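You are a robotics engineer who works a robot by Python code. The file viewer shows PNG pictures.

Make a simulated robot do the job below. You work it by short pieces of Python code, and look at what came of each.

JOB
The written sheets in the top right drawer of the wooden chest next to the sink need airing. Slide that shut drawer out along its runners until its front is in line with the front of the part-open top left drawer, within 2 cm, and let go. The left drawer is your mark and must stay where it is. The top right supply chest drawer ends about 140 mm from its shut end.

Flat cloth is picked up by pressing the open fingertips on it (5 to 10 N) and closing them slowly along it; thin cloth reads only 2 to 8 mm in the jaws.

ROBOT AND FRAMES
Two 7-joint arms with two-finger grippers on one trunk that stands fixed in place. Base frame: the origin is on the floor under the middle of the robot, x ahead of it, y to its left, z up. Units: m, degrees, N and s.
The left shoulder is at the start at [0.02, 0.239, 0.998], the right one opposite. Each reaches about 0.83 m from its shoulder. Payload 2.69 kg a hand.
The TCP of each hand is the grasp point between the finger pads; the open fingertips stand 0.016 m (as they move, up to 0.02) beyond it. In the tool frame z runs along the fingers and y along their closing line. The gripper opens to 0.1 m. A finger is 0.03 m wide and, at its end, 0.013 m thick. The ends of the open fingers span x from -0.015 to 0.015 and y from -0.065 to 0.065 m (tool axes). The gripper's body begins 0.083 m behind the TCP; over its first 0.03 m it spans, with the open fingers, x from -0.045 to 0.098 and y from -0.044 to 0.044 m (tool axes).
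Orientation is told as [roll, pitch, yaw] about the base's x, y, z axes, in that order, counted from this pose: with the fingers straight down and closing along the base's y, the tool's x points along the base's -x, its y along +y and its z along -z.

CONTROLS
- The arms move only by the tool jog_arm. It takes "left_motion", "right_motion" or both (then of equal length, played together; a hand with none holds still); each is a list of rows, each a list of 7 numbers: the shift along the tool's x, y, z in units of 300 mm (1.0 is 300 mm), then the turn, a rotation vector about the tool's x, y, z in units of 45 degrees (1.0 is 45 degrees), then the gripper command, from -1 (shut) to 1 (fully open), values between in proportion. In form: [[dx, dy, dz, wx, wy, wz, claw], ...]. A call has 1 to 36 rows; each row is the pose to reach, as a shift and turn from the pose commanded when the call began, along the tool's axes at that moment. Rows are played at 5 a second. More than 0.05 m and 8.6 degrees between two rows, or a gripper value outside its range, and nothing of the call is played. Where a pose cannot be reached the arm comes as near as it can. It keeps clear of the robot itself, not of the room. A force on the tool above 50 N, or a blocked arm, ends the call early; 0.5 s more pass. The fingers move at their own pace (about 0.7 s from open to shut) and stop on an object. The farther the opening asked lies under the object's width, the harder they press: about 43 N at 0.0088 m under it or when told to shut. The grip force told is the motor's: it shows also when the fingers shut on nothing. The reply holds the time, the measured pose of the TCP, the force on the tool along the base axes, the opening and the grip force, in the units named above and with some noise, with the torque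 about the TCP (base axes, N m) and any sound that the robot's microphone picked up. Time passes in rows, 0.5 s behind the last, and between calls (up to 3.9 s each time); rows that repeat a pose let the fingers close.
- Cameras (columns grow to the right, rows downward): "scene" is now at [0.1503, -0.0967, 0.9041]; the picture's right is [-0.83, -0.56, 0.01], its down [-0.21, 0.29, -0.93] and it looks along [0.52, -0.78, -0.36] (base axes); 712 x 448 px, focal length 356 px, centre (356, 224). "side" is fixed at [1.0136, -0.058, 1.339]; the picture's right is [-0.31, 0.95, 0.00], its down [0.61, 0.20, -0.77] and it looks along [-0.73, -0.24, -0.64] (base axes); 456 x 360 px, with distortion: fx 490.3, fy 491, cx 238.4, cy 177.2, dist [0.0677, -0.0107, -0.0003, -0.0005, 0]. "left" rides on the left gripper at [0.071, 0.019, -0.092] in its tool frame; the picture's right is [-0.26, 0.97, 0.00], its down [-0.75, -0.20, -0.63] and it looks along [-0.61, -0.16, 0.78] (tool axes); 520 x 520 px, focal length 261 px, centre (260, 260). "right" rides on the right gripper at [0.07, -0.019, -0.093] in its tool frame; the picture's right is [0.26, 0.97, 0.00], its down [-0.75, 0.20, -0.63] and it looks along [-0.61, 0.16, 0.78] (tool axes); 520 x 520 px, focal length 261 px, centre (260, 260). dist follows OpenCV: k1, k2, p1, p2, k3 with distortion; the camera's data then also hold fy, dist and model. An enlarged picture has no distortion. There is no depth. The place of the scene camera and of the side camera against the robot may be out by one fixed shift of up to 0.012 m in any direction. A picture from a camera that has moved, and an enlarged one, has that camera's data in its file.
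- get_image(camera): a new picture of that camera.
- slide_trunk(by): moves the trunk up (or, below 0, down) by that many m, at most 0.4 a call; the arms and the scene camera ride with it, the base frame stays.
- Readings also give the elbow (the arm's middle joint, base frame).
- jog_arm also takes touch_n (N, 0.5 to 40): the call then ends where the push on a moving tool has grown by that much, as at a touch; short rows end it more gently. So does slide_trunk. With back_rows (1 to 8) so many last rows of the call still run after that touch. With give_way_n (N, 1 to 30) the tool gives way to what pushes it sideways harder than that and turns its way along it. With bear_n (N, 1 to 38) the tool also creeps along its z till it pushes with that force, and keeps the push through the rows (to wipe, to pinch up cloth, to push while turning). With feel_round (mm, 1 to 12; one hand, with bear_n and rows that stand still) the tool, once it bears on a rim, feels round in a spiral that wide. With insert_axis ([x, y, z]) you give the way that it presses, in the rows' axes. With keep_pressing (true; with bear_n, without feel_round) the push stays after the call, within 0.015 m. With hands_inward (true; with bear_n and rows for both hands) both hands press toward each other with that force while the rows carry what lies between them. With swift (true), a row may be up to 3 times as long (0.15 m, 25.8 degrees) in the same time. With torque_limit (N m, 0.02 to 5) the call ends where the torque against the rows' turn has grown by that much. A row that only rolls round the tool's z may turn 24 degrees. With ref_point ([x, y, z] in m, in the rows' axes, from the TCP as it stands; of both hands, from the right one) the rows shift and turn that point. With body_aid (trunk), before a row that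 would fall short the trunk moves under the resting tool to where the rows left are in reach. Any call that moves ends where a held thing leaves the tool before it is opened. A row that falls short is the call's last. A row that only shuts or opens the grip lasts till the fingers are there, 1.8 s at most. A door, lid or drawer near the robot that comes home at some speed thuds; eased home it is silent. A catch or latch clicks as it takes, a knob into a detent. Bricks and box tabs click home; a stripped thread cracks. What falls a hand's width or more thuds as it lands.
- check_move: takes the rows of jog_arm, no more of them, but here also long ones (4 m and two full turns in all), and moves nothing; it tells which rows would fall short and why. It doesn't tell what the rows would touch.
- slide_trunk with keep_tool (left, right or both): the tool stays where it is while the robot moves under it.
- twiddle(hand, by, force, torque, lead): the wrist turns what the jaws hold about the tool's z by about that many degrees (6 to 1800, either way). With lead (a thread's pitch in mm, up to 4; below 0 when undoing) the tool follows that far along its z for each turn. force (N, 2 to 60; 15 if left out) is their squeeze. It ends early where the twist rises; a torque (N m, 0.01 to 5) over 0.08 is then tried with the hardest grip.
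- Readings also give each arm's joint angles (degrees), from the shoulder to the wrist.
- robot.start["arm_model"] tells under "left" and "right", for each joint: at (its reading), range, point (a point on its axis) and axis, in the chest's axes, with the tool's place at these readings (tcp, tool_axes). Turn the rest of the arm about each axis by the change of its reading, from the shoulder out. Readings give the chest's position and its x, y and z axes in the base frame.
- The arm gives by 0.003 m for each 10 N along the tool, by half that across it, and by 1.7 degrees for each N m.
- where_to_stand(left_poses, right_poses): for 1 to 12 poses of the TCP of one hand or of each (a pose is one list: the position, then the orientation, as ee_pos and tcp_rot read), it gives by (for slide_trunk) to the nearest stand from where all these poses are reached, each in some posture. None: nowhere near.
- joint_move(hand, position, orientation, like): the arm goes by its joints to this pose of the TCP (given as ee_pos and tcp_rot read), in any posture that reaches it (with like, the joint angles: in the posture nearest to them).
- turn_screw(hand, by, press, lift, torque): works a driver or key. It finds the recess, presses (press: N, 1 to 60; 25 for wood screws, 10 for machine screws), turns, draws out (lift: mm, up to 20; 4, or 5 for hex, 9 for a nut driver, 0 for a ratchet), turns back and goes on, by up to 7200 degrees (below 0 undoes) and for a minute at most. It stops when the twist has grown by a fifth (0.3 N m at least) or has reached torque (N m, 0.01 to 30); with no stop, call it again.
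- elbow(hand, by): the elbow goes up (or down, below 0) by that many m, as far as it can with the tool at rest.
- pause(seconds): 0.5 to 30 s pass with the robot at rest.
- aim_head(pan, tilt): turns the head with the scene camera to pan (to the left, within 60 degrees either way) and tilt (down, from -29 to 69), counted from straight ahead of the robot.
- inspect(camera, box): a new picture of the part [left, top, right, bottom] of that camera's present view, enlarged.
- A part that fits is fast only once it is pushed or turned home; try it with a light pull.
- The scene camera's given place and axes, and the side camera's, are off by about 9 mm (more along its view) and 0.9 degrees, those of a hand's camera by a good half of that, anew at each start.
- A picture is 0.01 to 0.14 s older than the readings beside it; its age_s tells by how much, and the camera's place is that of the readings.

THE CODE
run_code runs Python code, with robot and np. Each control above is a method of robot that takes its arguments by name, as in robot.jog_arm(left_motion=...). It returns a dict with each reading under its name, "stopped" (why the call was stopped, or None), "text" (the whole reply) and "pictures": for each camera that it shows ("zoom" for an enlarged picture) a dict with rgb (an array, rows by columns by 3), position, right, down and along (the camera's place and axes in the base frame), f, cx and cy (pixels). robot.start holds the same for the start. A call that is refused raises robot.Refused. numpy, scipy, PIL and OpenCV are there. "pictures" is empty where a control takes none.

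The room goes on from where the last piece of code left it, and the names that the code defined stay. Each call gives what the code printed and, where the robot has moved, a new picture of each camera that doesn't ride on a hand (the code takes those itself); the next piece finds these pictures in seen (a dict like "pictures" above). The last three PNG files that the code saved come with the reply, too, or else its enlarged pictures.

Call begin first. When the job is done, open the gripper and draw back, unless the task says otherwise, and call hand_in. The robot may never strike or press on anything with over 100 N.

Request:
begin()

```text
The code runs in /workdir/runs/start0.
t: 0.0
left_ee_pos: [0.4304, -0.0061, 0.8525]
left_tcp_rot: [0.0, -0.1, -0.1]
left_ft_force: [-0.2, 0.2, 0.8]
left_wrist_torque: [0.01, -0.01, -0.03]
left_grip_width: 0.1
left_grip_force: 0.0
left_joint angles: [115.4, 10.5, 71.0, 93.6, 113.8, 75.5, -104.0]
left_elbow: [0.3153, 0.2706, 1.131]
right_ee_pos: [0.3366, -0.4302, 0.8941]
right_tcp_rot: [0.2, -0.1, 0.0]
right_ft_force: [0.4, 0.8, 0.2]
right_wrist_torque: [-0.01, 0.01, 0.0]
right_grip_width: 0.0997
right_grip_force: 0.0
right_joint angles: [171.1, 19.6, -25.1, 118.3, -18.3, -45.6, -15.8]
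right_elbow: [0.0938, -0.3564, 1.2912]
trunk travel left (down, up): [-0.225, 0.465]
chest position: [0.0158, 0.0, 0.997]
chest axes: [[0.9999, 0.0001, -0.0172], [-0.0001, 1.0, 0.0001], [0.0172, -0.0001, 0.9999]]
head pan, tilt: [-56.2, 20.4]
at 0 s; pictures: scene, side
```

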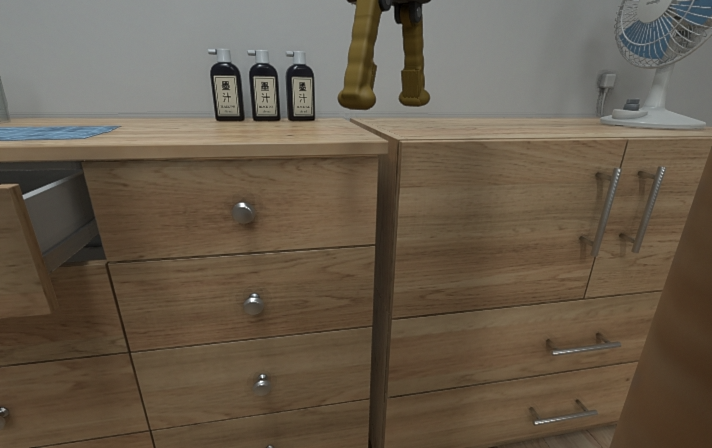

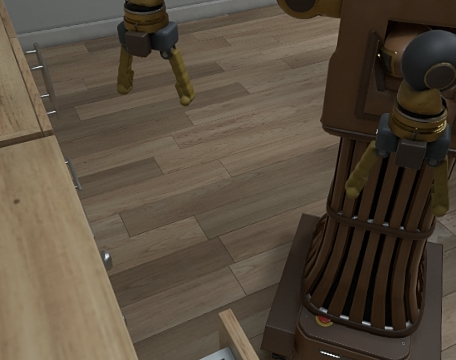

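```python
import numpy as np, json
from PIL import Image
print(robot.start.keys())
print(json.dumps(robot.start['arm_model'],default=lambda o:np.array(o).tolist()))
def save(p,name,s=1):
    im=Image.fromarray(np.asarray(p['rgb']).astype('uint8'))
    if s!=1: im=im.resize((int(im.width*s),int(im.height*s)),Image.LANCZOS)
    im.save(name)
def info(p): 
    return {k:(np.round(v,4).tolist() if not isinstance(v,str) and v is not None else v) for k,v in p.items() if k!='rgb'}
P0=robot.start['pictures']
for k,p in P0.items(): print(k,info(p))
r=robot.aim_head(pan=-25,tilt=22); print(r['text'])
S1=robot.get_image(camera='scene')['pictures']['scene']; print(info(S1)); save(S1,'s1.png',1.5)
R1=robot.get_image(camera='right')['pictures']['right']; print(info(R1)); save(R1,'r1.png')
L1=robot.get_image(camera='left')['pictures']['left']; print(info(L1)); save(L1,'l1.png')
```

```text
dict_keys(['stopped', 'text', 't', 'left_ee_pos', 'left_tcp_rot', 'left_ft_force', 'left_wrist_torque', 'left_grip_width', 'left_grip_force', 'left_joint angles', 'left_elbow', 'right_ee_pos', 'right_tcp_rot', 'right_ft_force', 'right_wrist_torque', 'right_grip_width', 'right_grip_force', 'right_joint angles', 'right_elbow', 'trunk travel left (down, up)', 'chest position', 'chest axes', 'head pan, tilt', 'pictures', 'arm_model'])
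{"left": {"at": [115.37, 10.48, 70.99, 93.61, 113.84, 75.51, -103.99], "range": [[-66.0, 170.0], [-23.0, 147.0], [-147.0, 147.0], [2.0, 144.0], [-164.0, 164.0], [-115.0, 115.0], [-172.0, 172.0]], "point": [[0.0028, 0.1698, 0.0004], [0.0028, 0.2389, 0.0004], [0.088, 0.2565, 0.0427], [0.2957, 0.27, 0.1348], [0.3454, 0.1842, 0.1242], [0.3945, -0.0059, 0.0751], [0.3964, -0.0058, 0.0202]], "axis": [[0.0, -1.0, 0.0001], [-0.444, 0.0001, 0.896], [-0.8811, -0.182, -0.4365], [0.3666, 0.3203, -0.8735], [-0.2427, 0.9393, 0.2425], [0.9697, 0.2421, 0.0331], [-0.034, -0.0004, 0.9994]], "slides": [false, false, false, false, false, false, false], "tcp": [0.4015, -0.0058, -0.1297], "tool_axes": [[-0.9994, -0.0004, -0.034], [-0.0004, 1.0, 0.0004], [0.034, 0.0004, -0.9994]]}, "right": {"at": [171.13, 19.58, -25.1, 118.33, -18.28, -45.61, -15.79], "range": [[-66.0, 170.0], [-23.0, 147.0], [-147.0, 147.0], [2.0, 144.0], [-164.0, 164.0], [-115.0, 115.0], [-172.0, 172.0]], "point": [[0.0028, -0.1697, 0.0005], [0.0028, -0.2388, 0.0005], [0.0153, -0.2712, 0.0907], [0.0704, -0.3586, 0.2935], [0.1538, -0.3913, 0.2497], [0.2977, -0.4303, 0.1129], [0.2996, -0.4302, 0.0579]], "axis": [[0.0, -1.0, 0.0001], [0.9905, 0.0, -0.1372], [0.1293, -0.3351, 0.9333], [0.4619, 0.8532, 0.2424], [0.711, -0.1928, -0.6762], [-0.2723, -0.9621, -0.012], [0.0342, 0.0028, -0.9994]], "slides": [false, false, false, false, false, false, false], "tcp": [0.3047, -0.4298, -0.092], "tool_axes": [[-0.9994, 0.0005, -0.0342], [0.0004, 1.0, 0.0028], [0.0342, 0.0028, -0.9994]]}}
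scene {'position': [0.1503, -0.0967, 0.9041], 'right': [-0.8307, -0.5565, 0.0143], 'down': [-0.2098, 0.2891, -0.934], 'along': [0.5156, -0.7789, -0.3569], 'f': 355.7, 'cx': 356.0, 'cy': 224.0, 'age_s': 0.019}
right {'position': [0.2655, -0.4496, 0.9877], 'right': [-0.257, 0.9664, 0.0028], 'down': [0.7529, 0.1984, 0.6275], 'along': [0.6059, 0.1634, -0.7786], 'f': 261.2, 'cx': 260.0, 'cy': 260.0, 'age_s': 0.044}
left {'position': [0.3594, 0.0111, 0.9462], 'right': [0.2569, 0.9664, -0.0003], 'down': [0.752, -0.1997, 0.6282], 'along': [0.607, -0.1617, -0.778], 'f': 261.2, 'cx': 260.0, 'cy': 260.0, 'age_s': 0.029}
side {'position': [1.0136, -0.058, 1.339], 'right': [-0.3139, 0.9495, 0.0], 'down': [0.6053, 0.2001, -0.7704], 'along': [-0.7315, -0.2418, -0.6375], 'f': 490.3, 'cx': 238.4, 'cy': 177.2, 'fy': 491.0, 'dist': [0.0677, -0.0107, -0.0003, -0.0005, 0.0], 'model': 'radial', 'age_s': 0.09}
t: 1.4
left_ee_pos: [0.4307, -0.0039, 0.8537]
left_tcp_rot: [0.0, 0.0, -0.1]
left_ft_force: [-0.5, -0.4, 0.9]
left_wrist_torque: [0.02, -0.01, -0.01]
left_grip_width: 0.1
left_grip_force: 0.0
left_joint angles: [115.3, 10.6, 70.9, 93.7, 113.8, 75.5, -104.0]
left_elbow: [0.3168, 0.2682, 1.1259]
right_ee_pos: [0.336, -0.4285, 0.8941]
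right_tcp_rot: [0.2, 0.0, 0.0]
right_ft_force: [0.1, 0.8, 0.7]
right_wrist_torque: [0.01, -0.01, -0.01]
right_grip_width: 0.0997
right_grip_force: 0.2
right_joint angles: [171.0, 19.6, -25.0, 118.3, -18.3, -45.5, -15.7]
right_elbow: [0.0938, -0.3564, 1.2912]
trunk travel left (down, up): [-0.225, 0.465]
chest position: [0.0158, 0.0, 0.997]
chest axes: [[0.9999, 0.0001, -0.0172], [-0.0001, 1.0, 0.0001], [0.0172, -0.0001, 0.9999]]
head pan, tilt: [-25.1, 22.0]
{'position': [0.1905, -0.0491, 0.9001], 'right': [-0.4238, -0.9057, 0.0073], 'down': [-0.3553, 0.1588, -0.9212], 'along': [0.8332, -0.3929, -0.3891], 'f': 355.7, 'cx': 356.0, 'cy': 224.0, 'age_s': 0.048}
{'position': [0.2668, -0.4478, 0.986], 'right': [-0.2575, 0.9663, 0.0032], 'down': [0.7516, 0.1983, 0.6291], 'along': [0.6072, 0.1644, -0.7773], 'f': 261.2, 'cx': 260.0, 'cy': 260.0, 'age_s': 0.04}
{'position': [0.3607, 0.0131, 0.9454], 'right': [0.2575, 0.9663, -0.0007], 'down': [0.7517, -0.1999, 0.6286], 'along': [0.6072, -0.1624, -0.7778], 'f': 261.2, 'cx': 260.0, 'cy': 260.0, 'age_s': 0.025}
at 1 s; pictures: scene, side, s1.png, r1.png, l1.png
```

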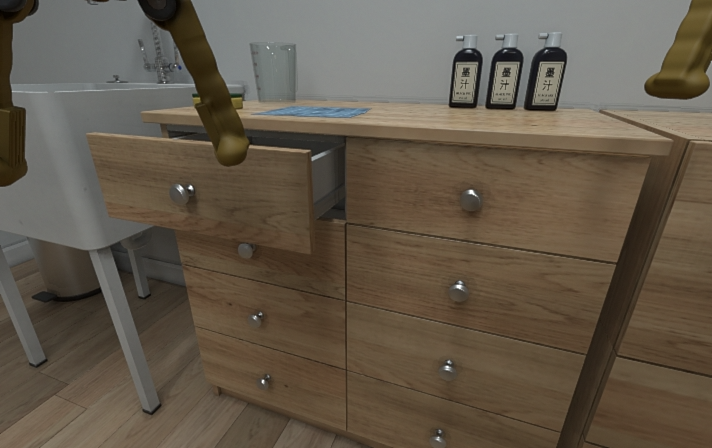

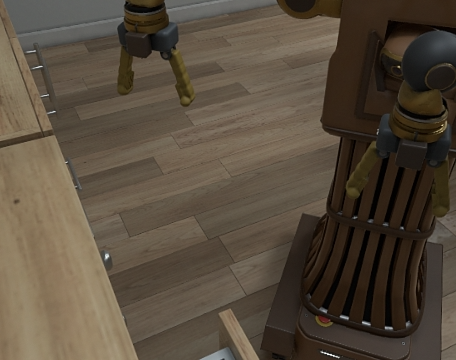

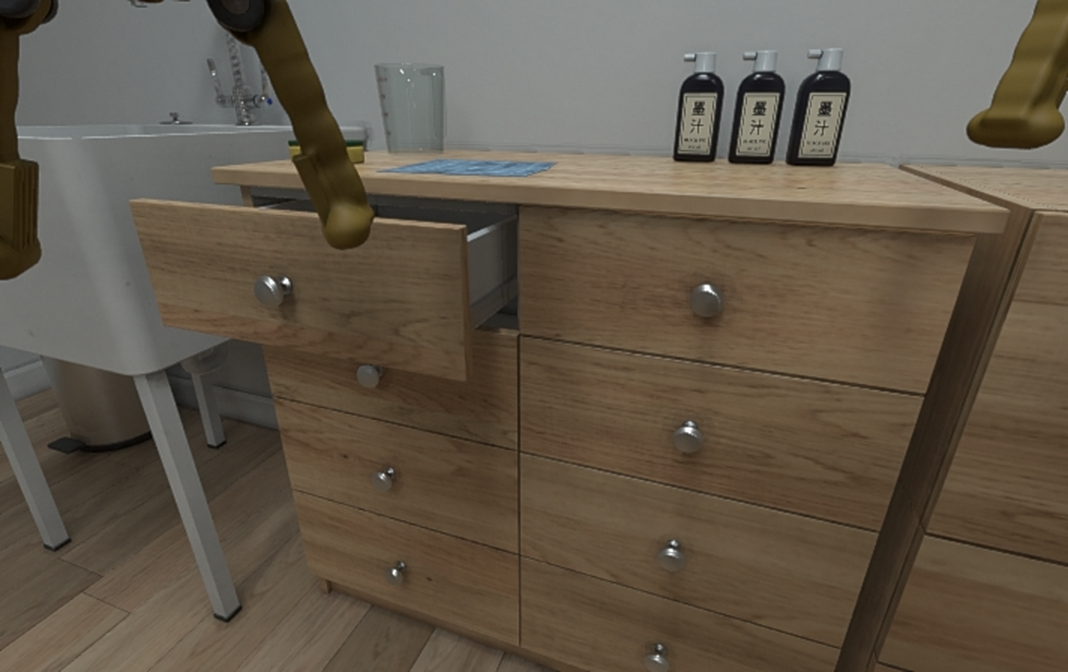

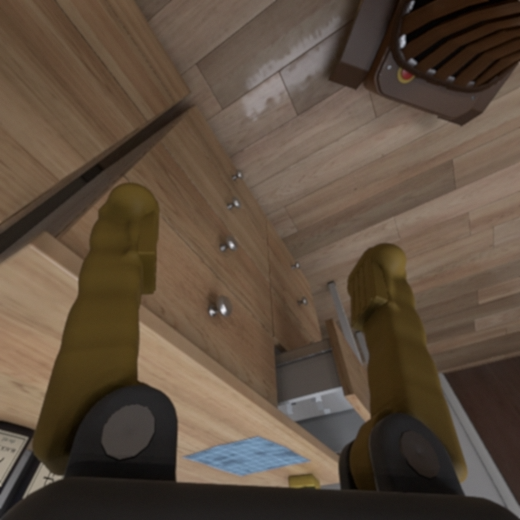

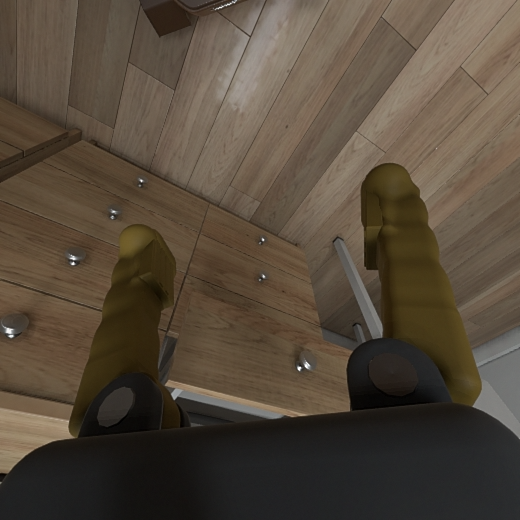

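```python
import cv2
def ray(p,u,v):
    if 'dist' in p and p.get('dist') is not None:
        K=np.array([[p['f'],0,p['cx']],[0,p.get('fy',p['f']),p['cy']],[0,0,1]])
        x,y=cv2.undistortPoints(np.array([[[u,v]]],float),K,np.array(p['dist']))[0,0]
    else:
        x=(u-p['cx'])/p['f'];y=(v-p['cy'])/p['f']
    d=np.array(p['along'])+x*np.array(p['right'])+y*np.array(p['down'])
    return np.array(p['position']),d/np.linalg.norm(d)
def tri(obs):
    A=np.zeros((3,3));b=np.zeros(3);rs=[]
    for p,u,v in obs:
        o,d=ray(p,u,v);M=np.eye(3)-np.outer(d,d);A+=M;b+=M@o;rs.append((o,M))
    X=np.linalg.solve(A,b)
    return X,[round(float(np.linalg.norm(M@(X-o))),4) for o,M in rs]
def proj(p,X):
    d=np.array(X)-np.array(p['position']);z=d@np.array(p['along'])
    return np.array([p['cx']+p['f']*(d@np.array(p['right']))/z,p['cy']+p['f']*(d@np.array(p['down']))/z])
def plane(p,u,v,n,c):
    o,d=ray(p,u,v);n=np.array(n);return o+d*(c-o@n)/(d@n)
S0=P0['scene'];SD=P0['side']
np.set_printoptions(precision=4,suppress=True)
print('knob R',tri([(S0,243,212),(S1,471,200),(R1,223,306),(L1,14,323),(SD,108,260)]))
print('knob R2',tri([(S0,253,305),(S1,458,291),(R1,230,245),(L1,76,256)]))
print('knob L',tri([(S1,178,194),(L1,307,360)]))
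print('L front top right corner',tri([(S0,13,185),(S1,308,150),(L1,169,381),(SD,229,310)]))
print('L front bottom right corner',tri([(S0,50,315),(S1,311,253),(R1,332,320)]))
def crop(p,box,s,name):
    im=Image.fromarray(np.asarray(p['rgb']).astype('uint8')).crop(box)
    im.resize((int(im.width*s),int(im.height*s)),Image.BICUBIC).save(name)
z1=robot.inspect(camera='scene',box=[270,110,530,290])['pictures']['zoom'];print(info(z1),z1['rgb'].shape);save(z1,'z1.png')
z2=robot.inspect(camera='side',box=[60,220,280,360])['pictures']['zoom'];print(info(z2),z2['rgb'].shape);save(z2,'z2.png')
z3=robot.inspect(camera='right',box=[180,260,400,480])['pictures']['zoom'];print(info(z3),z3['rgb'].shape);save(z3,'z3.png')
```

```text
knob R (array([ 0.5738, -0.4231,  0.7204]), [0.0067, 0.0063, 0.0013, 0.0167, 0.0046])
knob R2 (array([ 0.5774, -0.4241,  0.5549]), [0.0062, 0.007, 0.0034, 0.015])
knob L (array([ 0.7266, -0.0189,  0.74  ]), [0.0074, 0.0074])
L front top right corner (array([ 0.6507, -0.1919,  0.7972]), [0.0098, 0.0085, 0.016, 0.0023])
L front bottom right corner (array([ 0.648 , -0.1919,  0.6485]), [0.0015, 0.0032, 0.0018])
{'position': [0.1905, -0.0491, 0.9001], 'right': [-0.4238, -0.9057, 0.0073], 'down': [-0.3553, 0.1588, -0.9212], 'along': [0.8332, -0.3929, -0.3891], 'f': 885.4, 'cx': 246.5, 'cy': 283.7, 'age_s': 0.048} (448, 712, 3)
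{'position': [1.0136, -0.058, 1.339], 'right': [-0.3139, 0.9495, 0.0], 'down': [0.6053, 0.2001, -0.7704], 'along': [-0.7315, -0.2418, -0.6375], 'f': 1024.1, 'cx': 369.0, 'cy': -28.1, 'age_s': 0.053} (360, 456, 3)
{'position': [0.2668, -0.4478, 0.986], 'right': [-0.2575, 0.9663, 0.0032], 'down': [0.7516, 0.1983, 0.6291], 'along': [0.6072, 0.1644, -0.7773], 'f': 617.3, 'cx': 189.1, 'cy': 0.0, 'age_s': 0.04} (520, 520, 3)
at 1 s; pictures: z1.png, z2.png, z3.png
```

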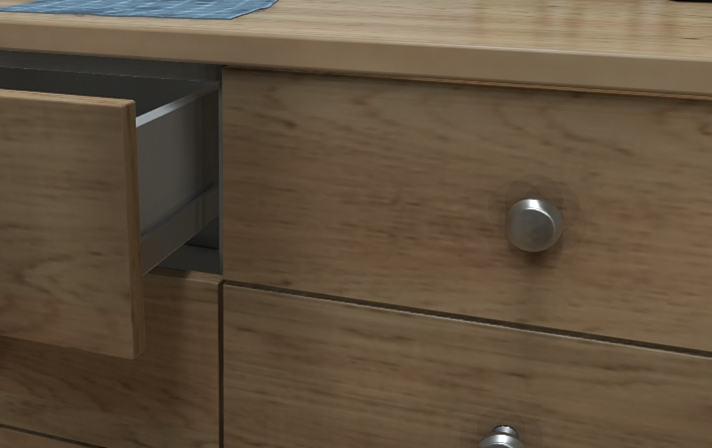

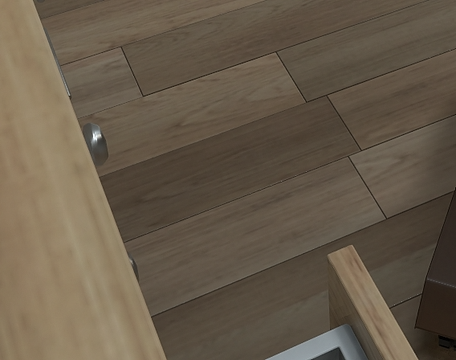

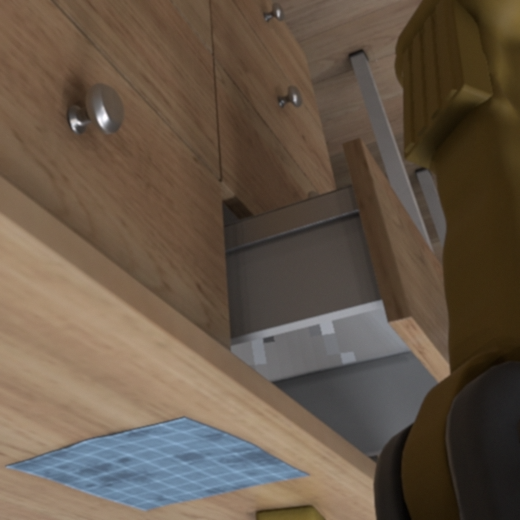

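```python
A=tri([(S0,107,262),(S1,346.5,223),(R1,273,337),(L1,172,331)]);print('BL',A)
A=tri([(S0,107,262),(S1,346.5,223),(R1,273,337)]);print('BL',A)
print('TL',tri([(S0,81,162),(S1,346,138)]))
def hline(p,a,b,z):
    Pa=plane(p,*a,[0,0,1],z);Pb=plane(p,*b,[0,0,1],z);d=Pb-Pa
    print(Pa,Pb,np.degrees(np.arctan2(d[1],d[0])),np.linalg.norm(d))
hline(S1,(615,263),(346.5,223),0.645)
hline(S0,(375,245),(107,262),0.645)
hline(S1,(586,353),(346,300),0.485)
hline(S0,(372,327),(131,352),0.485)
hline(SD,(53,137),(139,359),0.83)
hline(R1,(33,243),(340,467),0.83)
hline(L1,(169,381),(330,413),0.797)
hline(S1,(308,150),(87,133),0.797)
hline(S1,(311,253),(108,216),0.648)
```

```text
BL (array([ 0.7466, -0.2877,  0.638 ]), [0.0106, 0.0087, 0.0007, 0.0196])
BL (array([ 0.7381, -0.2911,  0.6477]), [0.002, 0.003, 0.0029])
TL (array([ 0.7898, -0.3104,  0.7936]), [0.0007, 0.0007])
[ 0.4461 -0.5937  0.645 ] [ 0.7483 -0.2926  0.645 ] 44.893227680664886 0.4265950053986996
[ 0.4394 -0.5954  0.645 ] [ 0.747  -0.2957  0.645 ] 44.25204267193807 0.42943359977025936
[ 0.4391 -0.5812  0.485 ] [ 0.7352 -0.2853  0.485 ] 44.97664743724159 0.4186259742262343
[ 0.4295 -0.5783  0.485 ] [ 0.7267 -0.2894  0.485 ] 44.18544995867929 0.41449696289085386
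[ 0.4267 -0.6009  0.83  ] [ 0.7662 -0.2566  0.83  ] 45.408390190929396 0.48348531477114304
[ 0.4154 -0.5786  0.83  ] [ 0.8981 -0.101   0.83  ] 44.6973779697231 0.6790143213611111
[ 0.6248 -0.1674  0.797 ] [0.765  0.0057 0.797 ] 50.9947612857141 0.2227455228427445
[ 0.6915 -0.2069  0.797 ] [0.9978 0.114  0.797 ] 46.33235385171539 0.44359378965945045
[ 0.6555 -0.1929  0.648 ] [0.9578 0.1095 0.648 ] 45.0132180099532 0.4276439747728548
at 1 s; pictures: none, as the robot has not moved
```

```python
from scipy.spatial.transform import Rotation as Rot
R0=np.array([[-1,0,0],[0,1,0],[0,0,-1.]])
def rpy2R(a): return Rot.from_euler('xyz',a,degrees=True).as_matrix()@R0
def R2rpy(R): return Rot.from_matrix(R@R0.T).as_euler('xyz',degrees=True)
last=r
def pose(h,r=None):
    r=r or last
    return np.array(r[h+'_ee_pos']),rpy2R(r[h+'_tcp_rot'])
def rows_to(p0,Ra,p1,Rb,g,step=0.03,ang=6,n=None):
    dp=Ra.T@(np.array(p1)-p0);rv=Rot.from_matrix(Ra.T@Rb).as_rotvec(degrees=True)
    if n is None: n=max(1,int(np.ceil(max(np.linalg.norm(dp)/step,np.linalg.norm(rv)/ang))))
    return [[*map(float,dp*k/n/0.3),*map(float,rv*k/n/45),g] for k in range(1,n+1)]
th=np.radians(44.8);U=np.array([np.cos(th),np.sin(th),0]);N=np.array([-np.sin(th),np.cos(th),0]);Z=np.array([0,0,1.])
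def toolR(roll,tilt=0):
    z=-N*np.cos(np.radians(tilt))-Z*np.sin(np.radians(tilt)); y=U; x=np.cross(y,z)
    return np.column_stack([x,y,z])@Rot.from_euler('z',roll,degrees=True).as_matrix()
K=np.array([0.572,-0.424,0.722])
p,R=pose('right')
for tilt in (0,15):
  for roll in (0,90,-90,180):
    Rt=toolR(roll,tilt)
    rows=[rows_to(p,R,K+N*d,Rt,1,n=1)[0] for d in (0.14,0.0,0.15,0.22)]
    print('---',tilt,roll,Rt[:,0],R2rpy(Rt))
    try: print(robot.check_move(right_motion=rows)['text'])
    except robot.Refused as e: print('ref',e)
```

```text
solution.py:74: UserWarning: Gimbal lock detected. Setting third angle to zero since it is not possible to uniquely determine all angles.
--- 0 0 [ 0.  0. -1.] [-45.2 -90.    0. ]
every row is in reach
--- 0 90 [ 0.7096  0.7046 -0.    ] [  90.    -0.  -135.2]
every row is in reach
--- 0 -90 [-0.7096 -0.7046 -0.    ] [-90.    0.   44.8]
every row is in reach
--- 0 180 [0. 0. 1.] [-134.8   90.     0. ]
right hand would fall short: row 1 (row 1: the arm would meet the robot's body; short by 0.131 m and 80.0 degrees; another posture of the arm reaches the last pose; with body_aid the robot looks for a place from which the rows are in reach)
--- 15 0 [-0.1824  0.1837 -0.9659] [  0.  -75.  -45.2]
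every row is in reach
--- 15 90 [ 0.7096  0.7046 -0.    ] [  75.    -0.  -135.2]
every row is in reach
--- 15 -90 [-0.7096 -0.7046 -0.    ] [-75.   -0.   44.8]
every row is in reach
--- 15 180 [ 0.1824 -0.1837  0.9659] [  0.   75.  134.8]
right hand would fall short: row 1 (row 1: the arm would meet the robot's body; short by 0.118 m and 70.0 degrees; another posture of the arm reaches the last pose; with body_aid the robot looks for a place from which the rows are in reach)
at 1 s; pictures: scene, side
```

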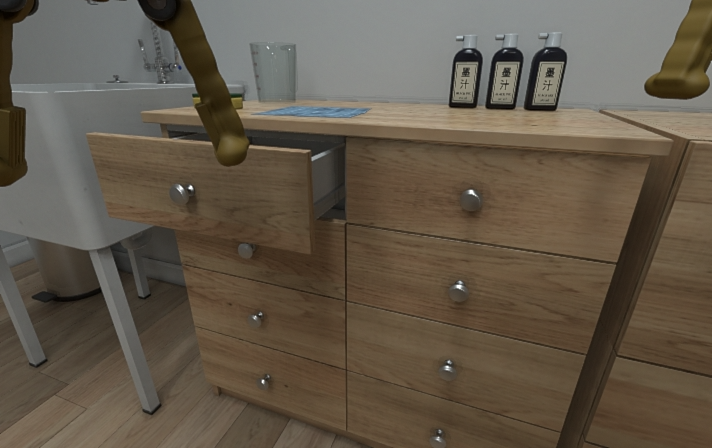

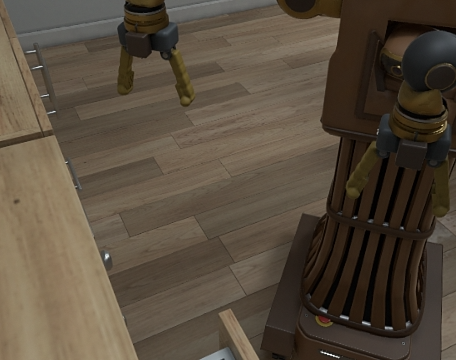

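```python
import warnings; warnings.filterwarnings('ignore')
RT=toolR(0,0)
def go(h,p1,Rb,g,step=0.02,ang=5,n=None,hold=0,**kw):
    global last
    p,R=pose(h)
    rows=rows_to(p,R,p1,Rb,g,step,ang,n); rows+= [rows[-1]]*hold
    c=robot.check_move(**{h+'_motion':rows})['text'].split('\n')[0]
    if 'every row is in reach' not in c: print('CHECK',c); return None
    last=robot.jog_arm(**{h+'_motion':rows},**kw)
    brief(h); return last
def brief(h):
    p,R=pose(h)
    print('stopped',last['stopped'],'| t',last['t'],'pos',p,'u,n',round(p@U,4),round(p@N,4),'rot err',Rot.from_matrix(R@RT.T).as_rotvec(degrees=True).round(1),'F',last[h+'_ft_force'],'T',last[h+'_wrist_torque'],'w',last[h+'_grip_width'],'gf',last[h+'_grip_force'])
    print('joints',last[h+'_joint angles'],'elbow',last[h+'_elbow'])
    for l in last['text'].split('\n'):
        if not l.startswith(('left_','right_','t:','chest','trunk','head')): print('  >',l)
go('right',K+N*0.14,RT,1)
R2=robot.get_image(camera='right')['pictures']['right'];print(info(R2));save(R2,'r2.png',1.5)
print(proj(R2,K))
```

```text
stopped None | t 6.6 pos [ 0.4728 -0.3249  0.7248] u,n 0.1065 -0.5637 rot err [-0.1  0.   0. ] F [-0.3, 0.0, 0.4] T [0.04, -0.03, -0.03] w 0.0997 gf 0.0
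joints [100.3, -10.1, 2.7, 109.9, 56.3, 96.9, 8.2] elbow [0.3374, -0.1834, 1.029]
  > right joints allow a turn about the tool's z of: [180.0, -60.0]
{'position': [0.3944, -0.2728, 0.6532], 'right': [0.6861, 0.6797, -0.2596], 'down': [-0.3009, 0.5898, 0.7493], 'along': [0.6625, -0.436, 0.6091], 'f': 261.2, 'cx': 260.0, 'cy': 260.0, 'age_s': 0.031}
[261.4135 154.5122]
at 7 s; pictures: scene, side, r2.png
```

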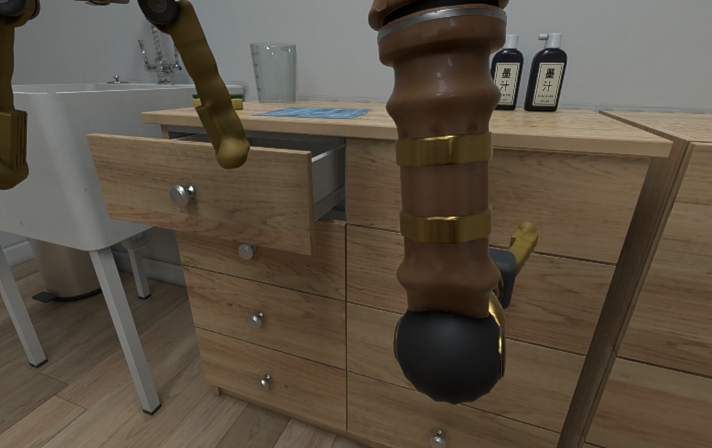

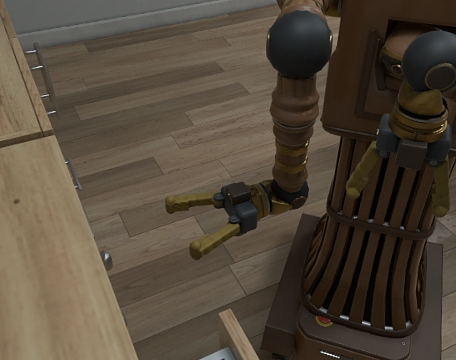

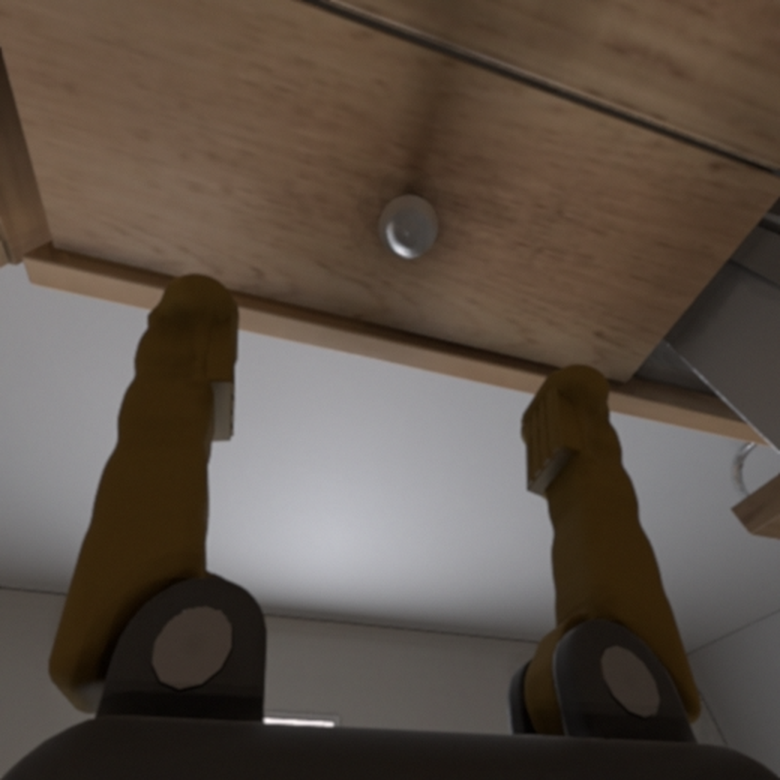

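```python
def shot(cam): return robot.get_image(camera=cam)['pictures'][cam]
go('right',K+N*0.14+U*0.08+Z*0.03,RT,1,hold=2); R3=shot('right'); save(R3,'r3.png',1.5)
go('right',K+N*0.12-U*0.07+Z*0.03,RT,1,hold=2); R4=shot('right'); save(R4,'r4.png',1.5)
go('right',K+N*0.065+U*0.008,RT,1,hold=2); R5=shot('right'); save(R5,'r5.png',1.5)
```

```text
stopped None | t 8.2 pos [ 0.5285 -0.2685  0.752 ] u,n 0.1858 -0.5629 rot err [-0.1  0.  -0.2] F [-0.6, -0.8, 0.1] T [0.02, 0.0, -0.03] w 0.0997 gf 0.0
joints [104.9, -10.8, 10.7, 100.8, 58.0, 95.1, -6.7] elbow [0.3299, -0.1738, 1.0485]
  > right joints allow a turn about the tool's z of: [200.0, -60.0]
stopped None | t 10.4 pos [ 0.4369 -0.3906  0.7491] u,n 0.0348 -0.585 rot err [ 0.3 -0.   0.3] F [0.1, 0.5, -0.1] T [0.0, 0.01, -0.01] w 0.0997 gf 0.1
joints [104.2, -0.8, -1.7, 121.6, 46.5, 101.3, 14.8] elbow [0.3408, -0.2344, 1.0489]
  > right joints allow a turn about the tool's z of: [180.0, -80.0]
stopped None | t 12.3 pos [ 0.5335 -0.3699  0.7217] u,n 0.1179 -0.6384 rot err [-0.3  0.1 -0.2] F [0.0, -0.1, -0.8] T [-0.01, 0.01, 0.01] w 0.0997 gf 0.0
joints [100.3, -2.8, 0.0, 99.2, 48.1, 89.7, 0.0] elbow [0.3421, -0.2225, 1.0241]
  > right joints allow a turn about the tool's z of: [260.0, -110.0]
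at 12 s; pictures: scene, side, r3.png, r4.png, r5.png
```

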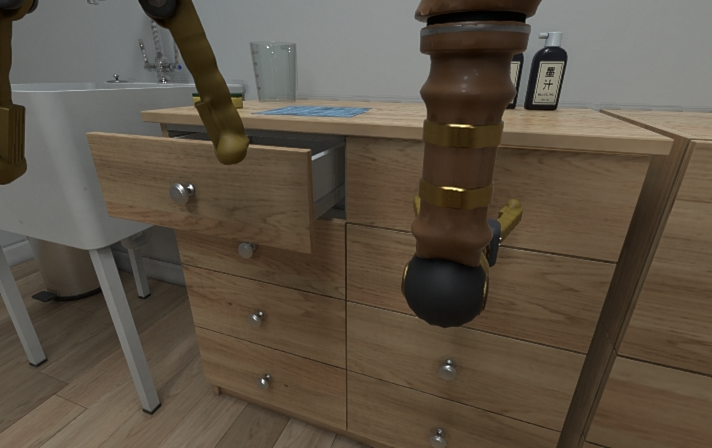

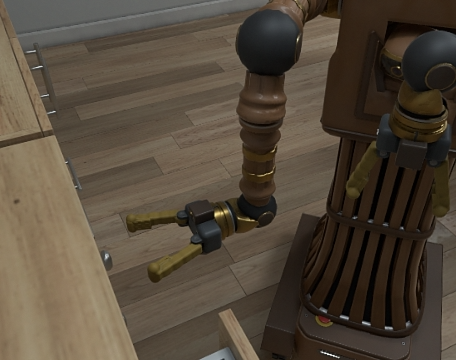

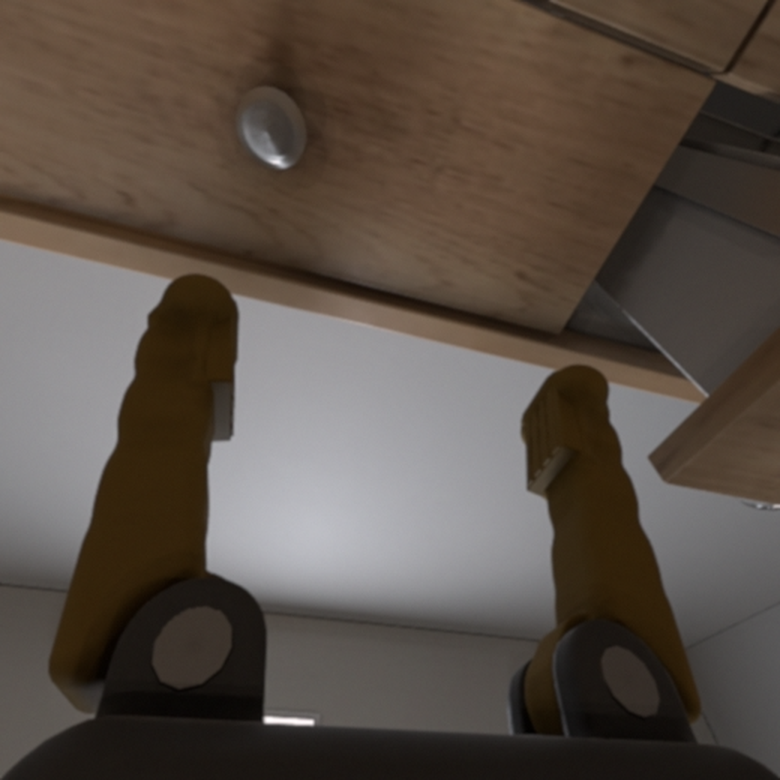

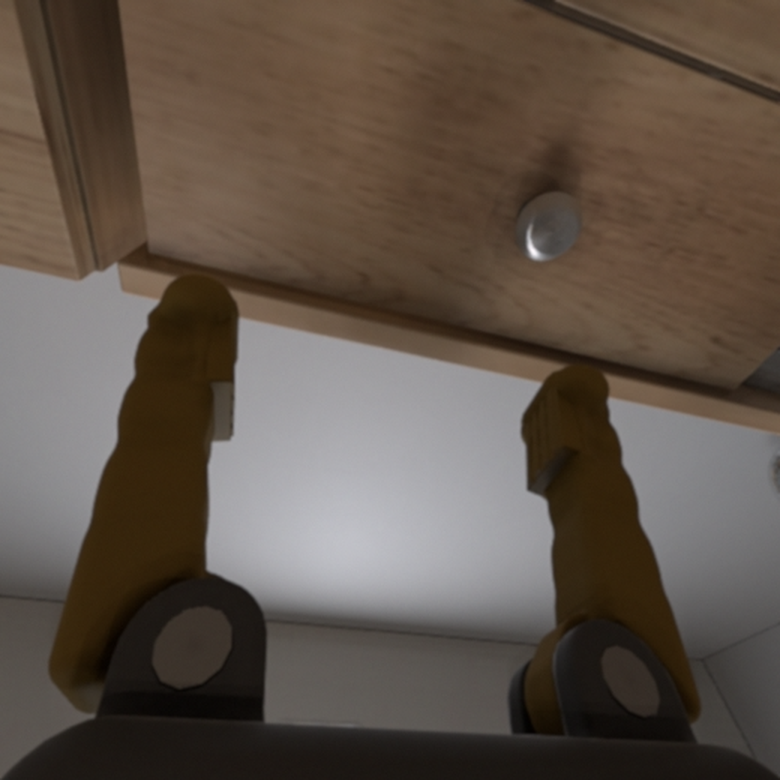

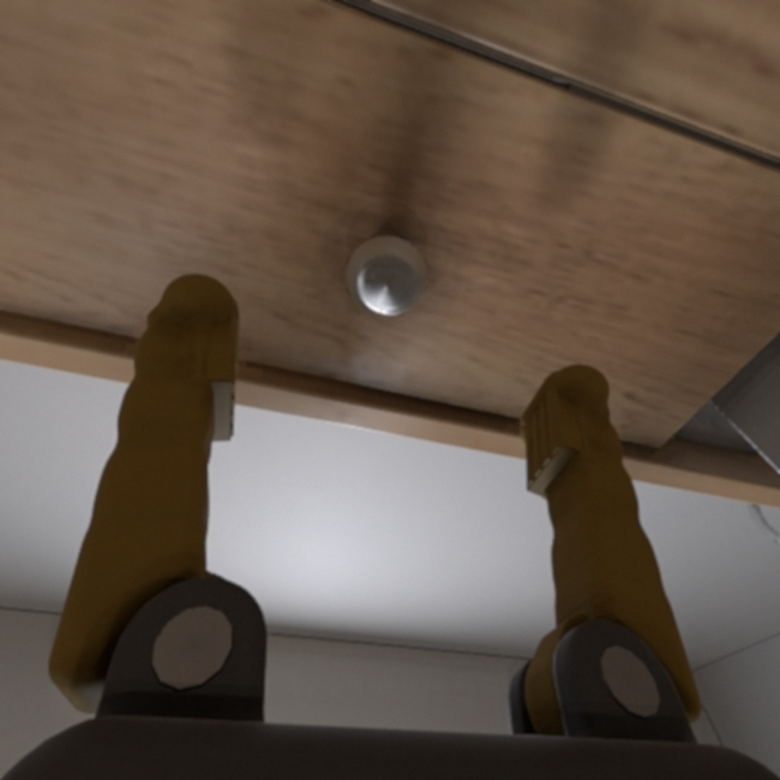

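```python
def un(X): return np.array([X@U,X@N,X[2]])
def T(name,obs,s=1.5):
    X,e=tri([(p,u/s,v/s) for p,u,v in obs]);print(name,X,'unz',un(X),e);return X
K2=T('knob',[(R2,409,227),(R3,272,127),(R4,549,226),(R5,386,276)])
TL=T('R front top-left',[(R2,627,381),(R3,561,333),(R4,735,390),(R5,657,448)])
TR=T('R front top-right',[(R2,53,247),(R4,149,253)])
LC=T('L front top outer corner',[(R2,750,533),(R3,666,482)])
LC2=T('L front top inner corner',[(R2,731,509),(R3,648,457)])
print('BL',un(plane(R3,716/1.5,81/1.5,U,TL@U)))
print('LC on U-plane',un(plane(R3,666/1.5,482/1.5,U,TL@U+0.004)),un(plane(R2,750/1.5,533/1.5,U,TL@U+0.004)))
print('LC on Z-plane',un(plane(R3,666/1.5,482/1.5,Z,TL[2])),un(plane(R2,750/1.5,533/1.5,Z,TL[2])))
d=np.linalg.norm(K2-np.array(R5['position']));print('knob dia',80/1.5/261.2*d)
hline(R5,(335/1.5,0),(779/1.5,166/1.5),0.645)
hline(R2,(305/1.5,0),(779/1.5,174/1.5),0.645)
```

```text
knob [ 0.5805 -0.4217  0.7175] unz [ 0.1147 -0.7083  0.7175] [0.0016, 0.0013, 0.0012, 0.0002]
R front top-left [ 0.7585 -0.2863  0.8001] unz [ 0.3364 -0.7376  0.8001] [0.001, 0.0013, 0.0008, 0.0014]
R front top-right [ 0.4417 -0.5936  0.7984] unz [-0.1049 -0.7324  0.7984] [0.0001, 0.0001]
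L front top outer corner [ 0.6633 -0.181   0.7996] unz [ 0.3431 -0.5958  0.7996] [0.0, 0.0]
L front top inner corner [ 0.6706 -0.1937  0.7976] unz [ 0.3394 -0.61    0.7976] [0.0, 0.0]
BL [ 0.3364 -0.7397  0.6383]
LC on U-plane [ 0.3404 -0.5939  0.7978] [ 0.3404 -0.5945  0.7981]
LC on Z-plane [ 0.3438 -0.5963  0.8001] [ 0.344  -0.5963  0.8001]
knob dia 0.03591308405336639
[ 0.5061 -0.3836  0.645 ] [ 0.5662 -0.3253  0.645 ] 44.145204628876236 0.08373620325342311
[ 0.4773 -0.3921  0.645 ] [ 0.5949 -0.2843  0.645 ] 42.523462084754726 0.15958627619744808
at 12 s; pictures: none, as the robot has not moved
```

```python
def W(u,n,z): return U*u+N*n+Z*z
go('right',W(0.115,-0.665,0.718),RT,0.3,step=0.01,hold=3)
go('right',W(0.115,-0.708,0.718),RT,0.3,step=0.006,touch_n=4)
R6=shot('right'); save(R6,'r6.png',1.5); print(proj(R6,K2)*1.5)
z2=robot.inspect(camera='side',box=[60,190,260,350])['pictures']['zoom'];save(z2,'z2.png',1.5)
```

```text
stopped None | t 13.5 pos [ 0.5504 -0.3929  0.7196] u,n 0.1137 -0.6666 rot err [ 0.1 -0.  -0.3] F [-0.5, -1.1, -0.8] T [0.01, 0.01, 0.05] w 0.0647 gf 0.0
joints [99.5, -0.6, -2.0, 95.5, 45.7, 86.4, -0.5] elbow [0.3437, -0.2368, 1.0199]
  > right joints allow a turn about the tool's z of: [260.0, -120.0]
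stopped None | t 15.6 pos [ 0.5811 -0.4208  0.7175] u,n 0.1158 -0.7081 rot err [ 0.2 -0.   0.4] F [-0.2, 0.5, -0.3] T [0.01, 0.02, 0.0] w 0.0647 gf 0.1
joints [97.9, 2.1, -4.3, 87.9, 42.8, 80.5, -3.0] elbow [0.3423, -0.2537, 1.0117]
  > right joints allow a turn about the tool's z of: [260.0, -160.0]
[388.6127 383.0102]
at 16 s; pictures: scene, side, r6.png, z2.png
```

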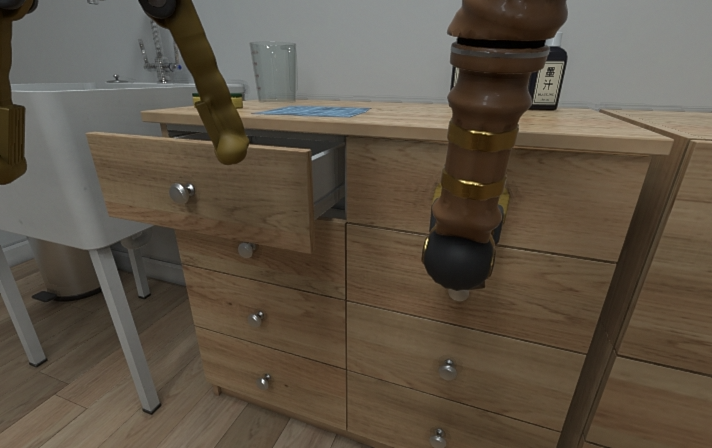

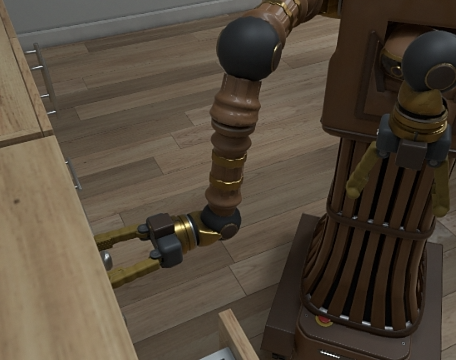

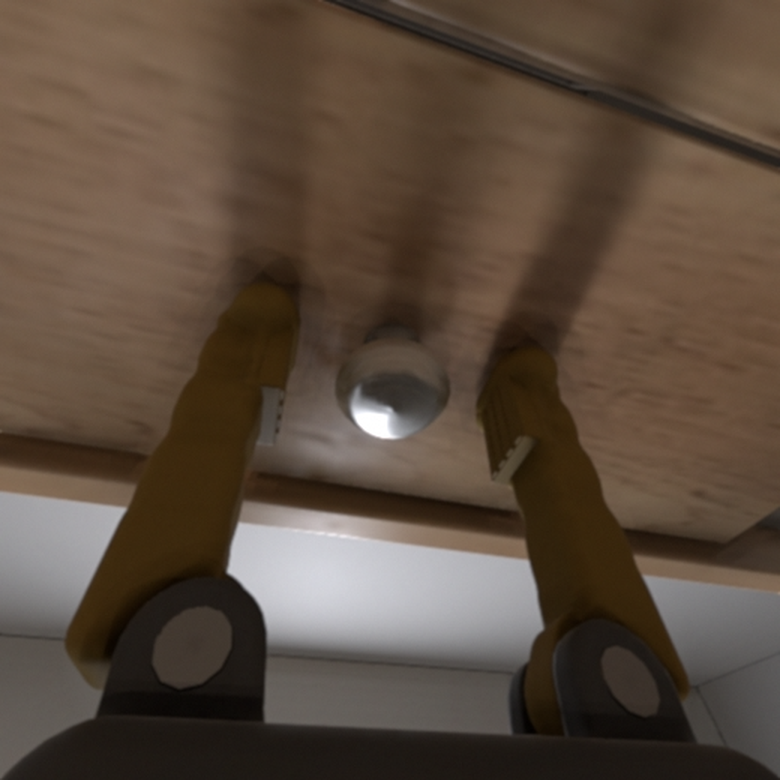

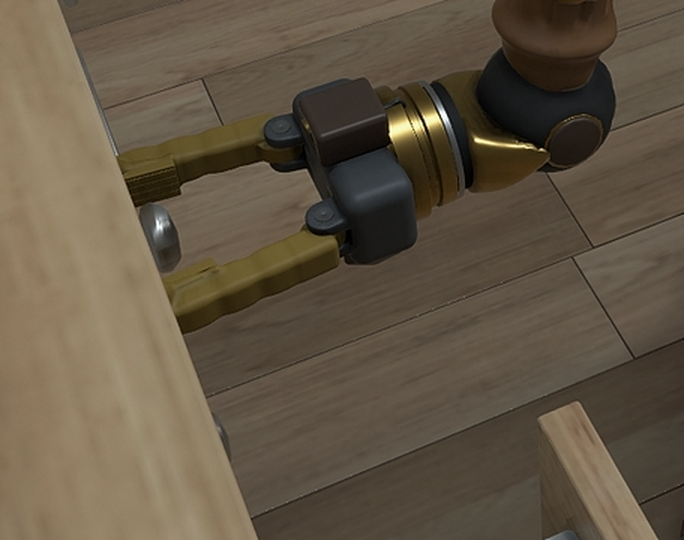

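```python
rows=[[0,0,0,0,0,0,g] for g in (0.1,-0.05,-0.2,-0.3,-0.4,-0.5,-0.7,-1,-1,-1)]
last=robot.jog_arm(right_motion=rows); brief('right')
G0=pose('right')[0]
R7=shot('right'); save(R7,'r7.png',1.5)
```

```text
stopped None | t 18.3 pos [ 0.5798 -0.4237  0.717 ] u,n 0.1129 -0.7092 rot err [-0.2 -0.3  0.2] F [-2.4, -2.0, 1.9] T [0.05, 0.0, 0.02] w 0.0284 gf 41.4
joints [97.7, 2.2, -4.5, 87.7, 42.8, 80.7, -3.0] elbow [0.3448, -0.2545, 1.0118]
  > right joints allow a turn about the tool's z of: [260.0, -160.0]
at 18 s; pictures: scene, side, r7.png
```

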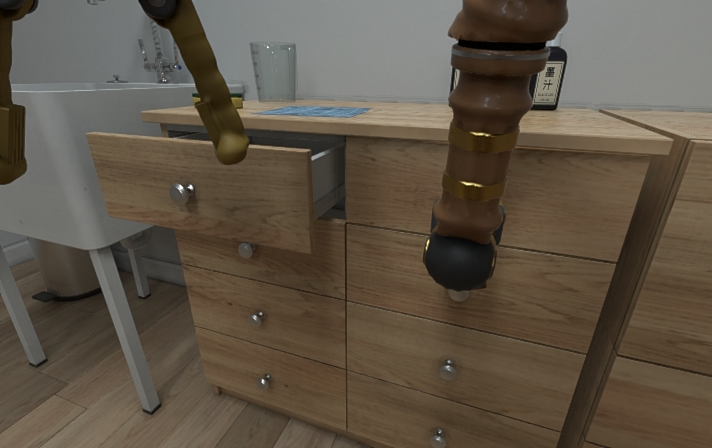

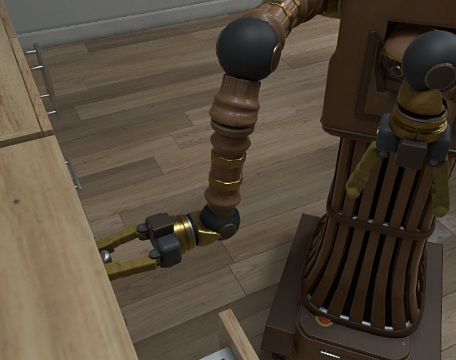

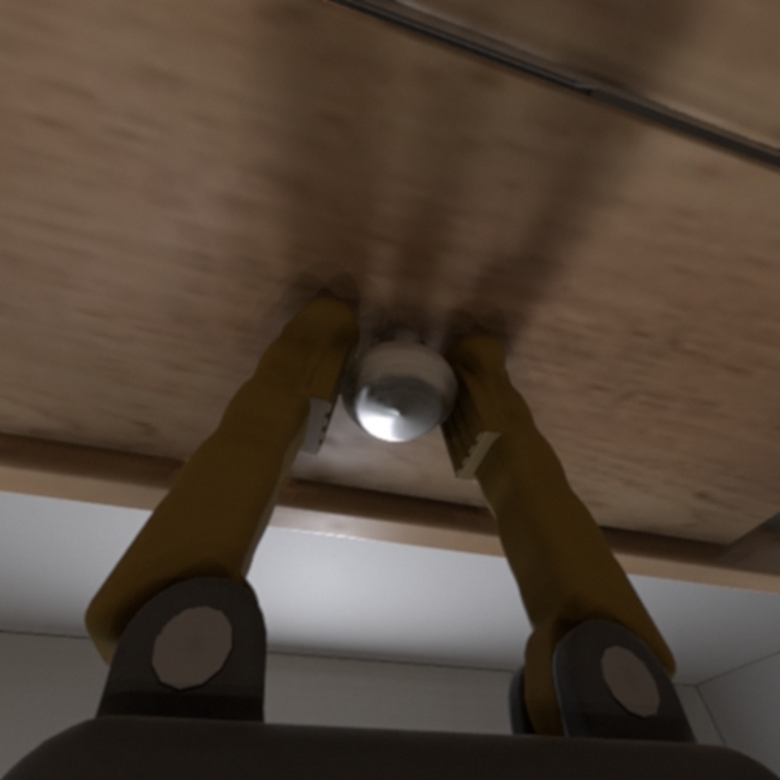

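```python
rows=[[0,0,-0.003*k/0.3,0,0,0,-1] for k in range(1,11)]+[[0,0,-0.03/0.3,0,0,0,-1]]*2
last=robot.jog_arm(right_motion=rows,touch_n=30); brief('right')
print('moved',un(pose('right')[0]-G0))
R8=shot('right'); save(R8,'r8.png',1.5)
```

```text
stopped None | t 20.9 pos [ 0.5616 -0.4041  0.7175] u,n 0.1138 -0.6825 rot err [-0.1 -0.2  0.2] F [6.0, -11.8, -0.1] T [-0.04, -0.07, 0.11] w 0.0284 gf 41.3
joints [98.7, 0.4, -3.2, 92.6, 44.3, 84.5, -1.3] elbow [0.3448, -0.2401, 1.0163]
  > right joints allow a turn about the tool's z of: [260.0, -130.0]
moved [0.0009 0.0267 0.0005]
at 21 s; pictures: scene, side, r8.png
```

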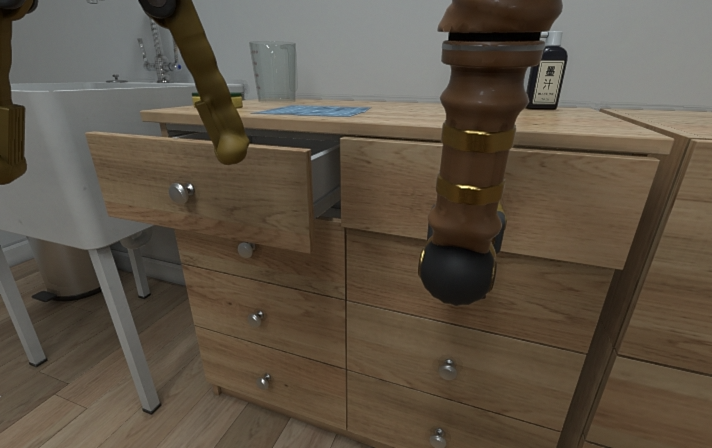

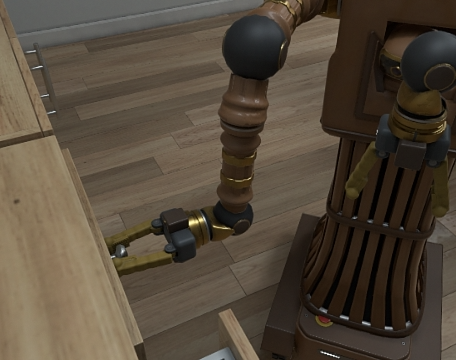

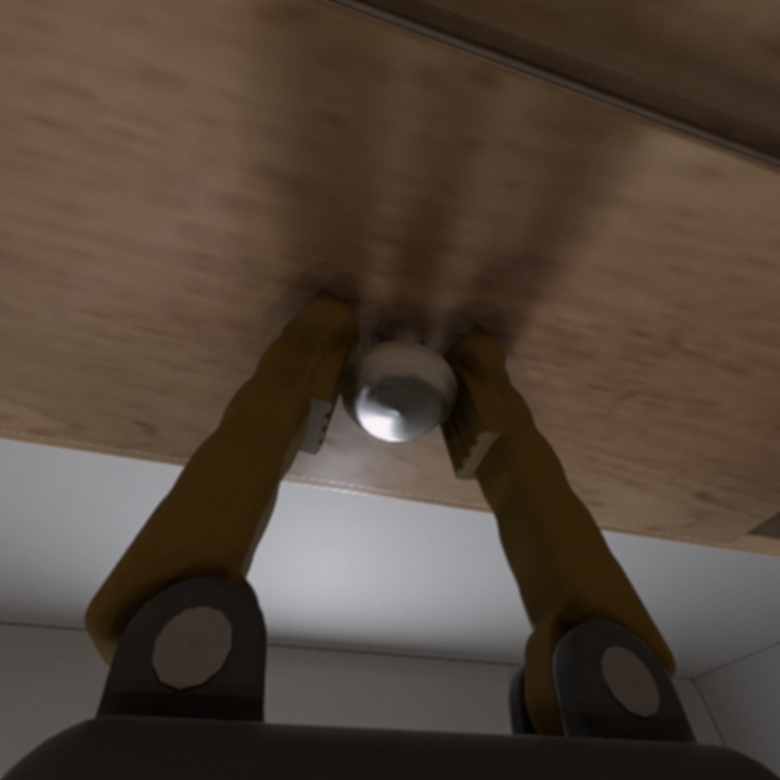

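```python
n=20
rows=[[0,-0.001*k/n/0.3,-0.1*k/n/0.3,0,0,0,-1] for k in range(1,n+1)];rows+=[rows[-1]]*2
print(robot.check_move(right_motion=rows)['text'])
last=robot.jog_arm(right_motion=rows,touch_n=18); brief('right')
print('moved',un(pose('right')[0]-G0))
R9=shot('right'); save(R9,'r9.png',1.5)
z2=robot.inspect(camera='side',box=[130,220,290,360])['pictures']['zoom'];save(z2,'z2.png',1.5)
```

```text
every row is in reach
stopped None | t 25.5 pos [ 0.4905 -0.3328  0.7168] u,n 0.1135 -0.5818 rot err [-0.2 -0.2  0.4] F [8.1, -9.3, -0.7] T [0.03, 0.01, 0.02] w 0.0284 gf 41.5
joints [99.6, -6.1, 3.9, 106.4, 52.0, 97.6, 4.4] elbow [0.3427, -0.2007, 1.021]
  > right joints allow a turn about the tool's z of: [190.0, -80.0]
moved [ 0.0007  0.1274 -0.0002]
at 26 s; pictures: scene, side, r9.png, z2.png
```

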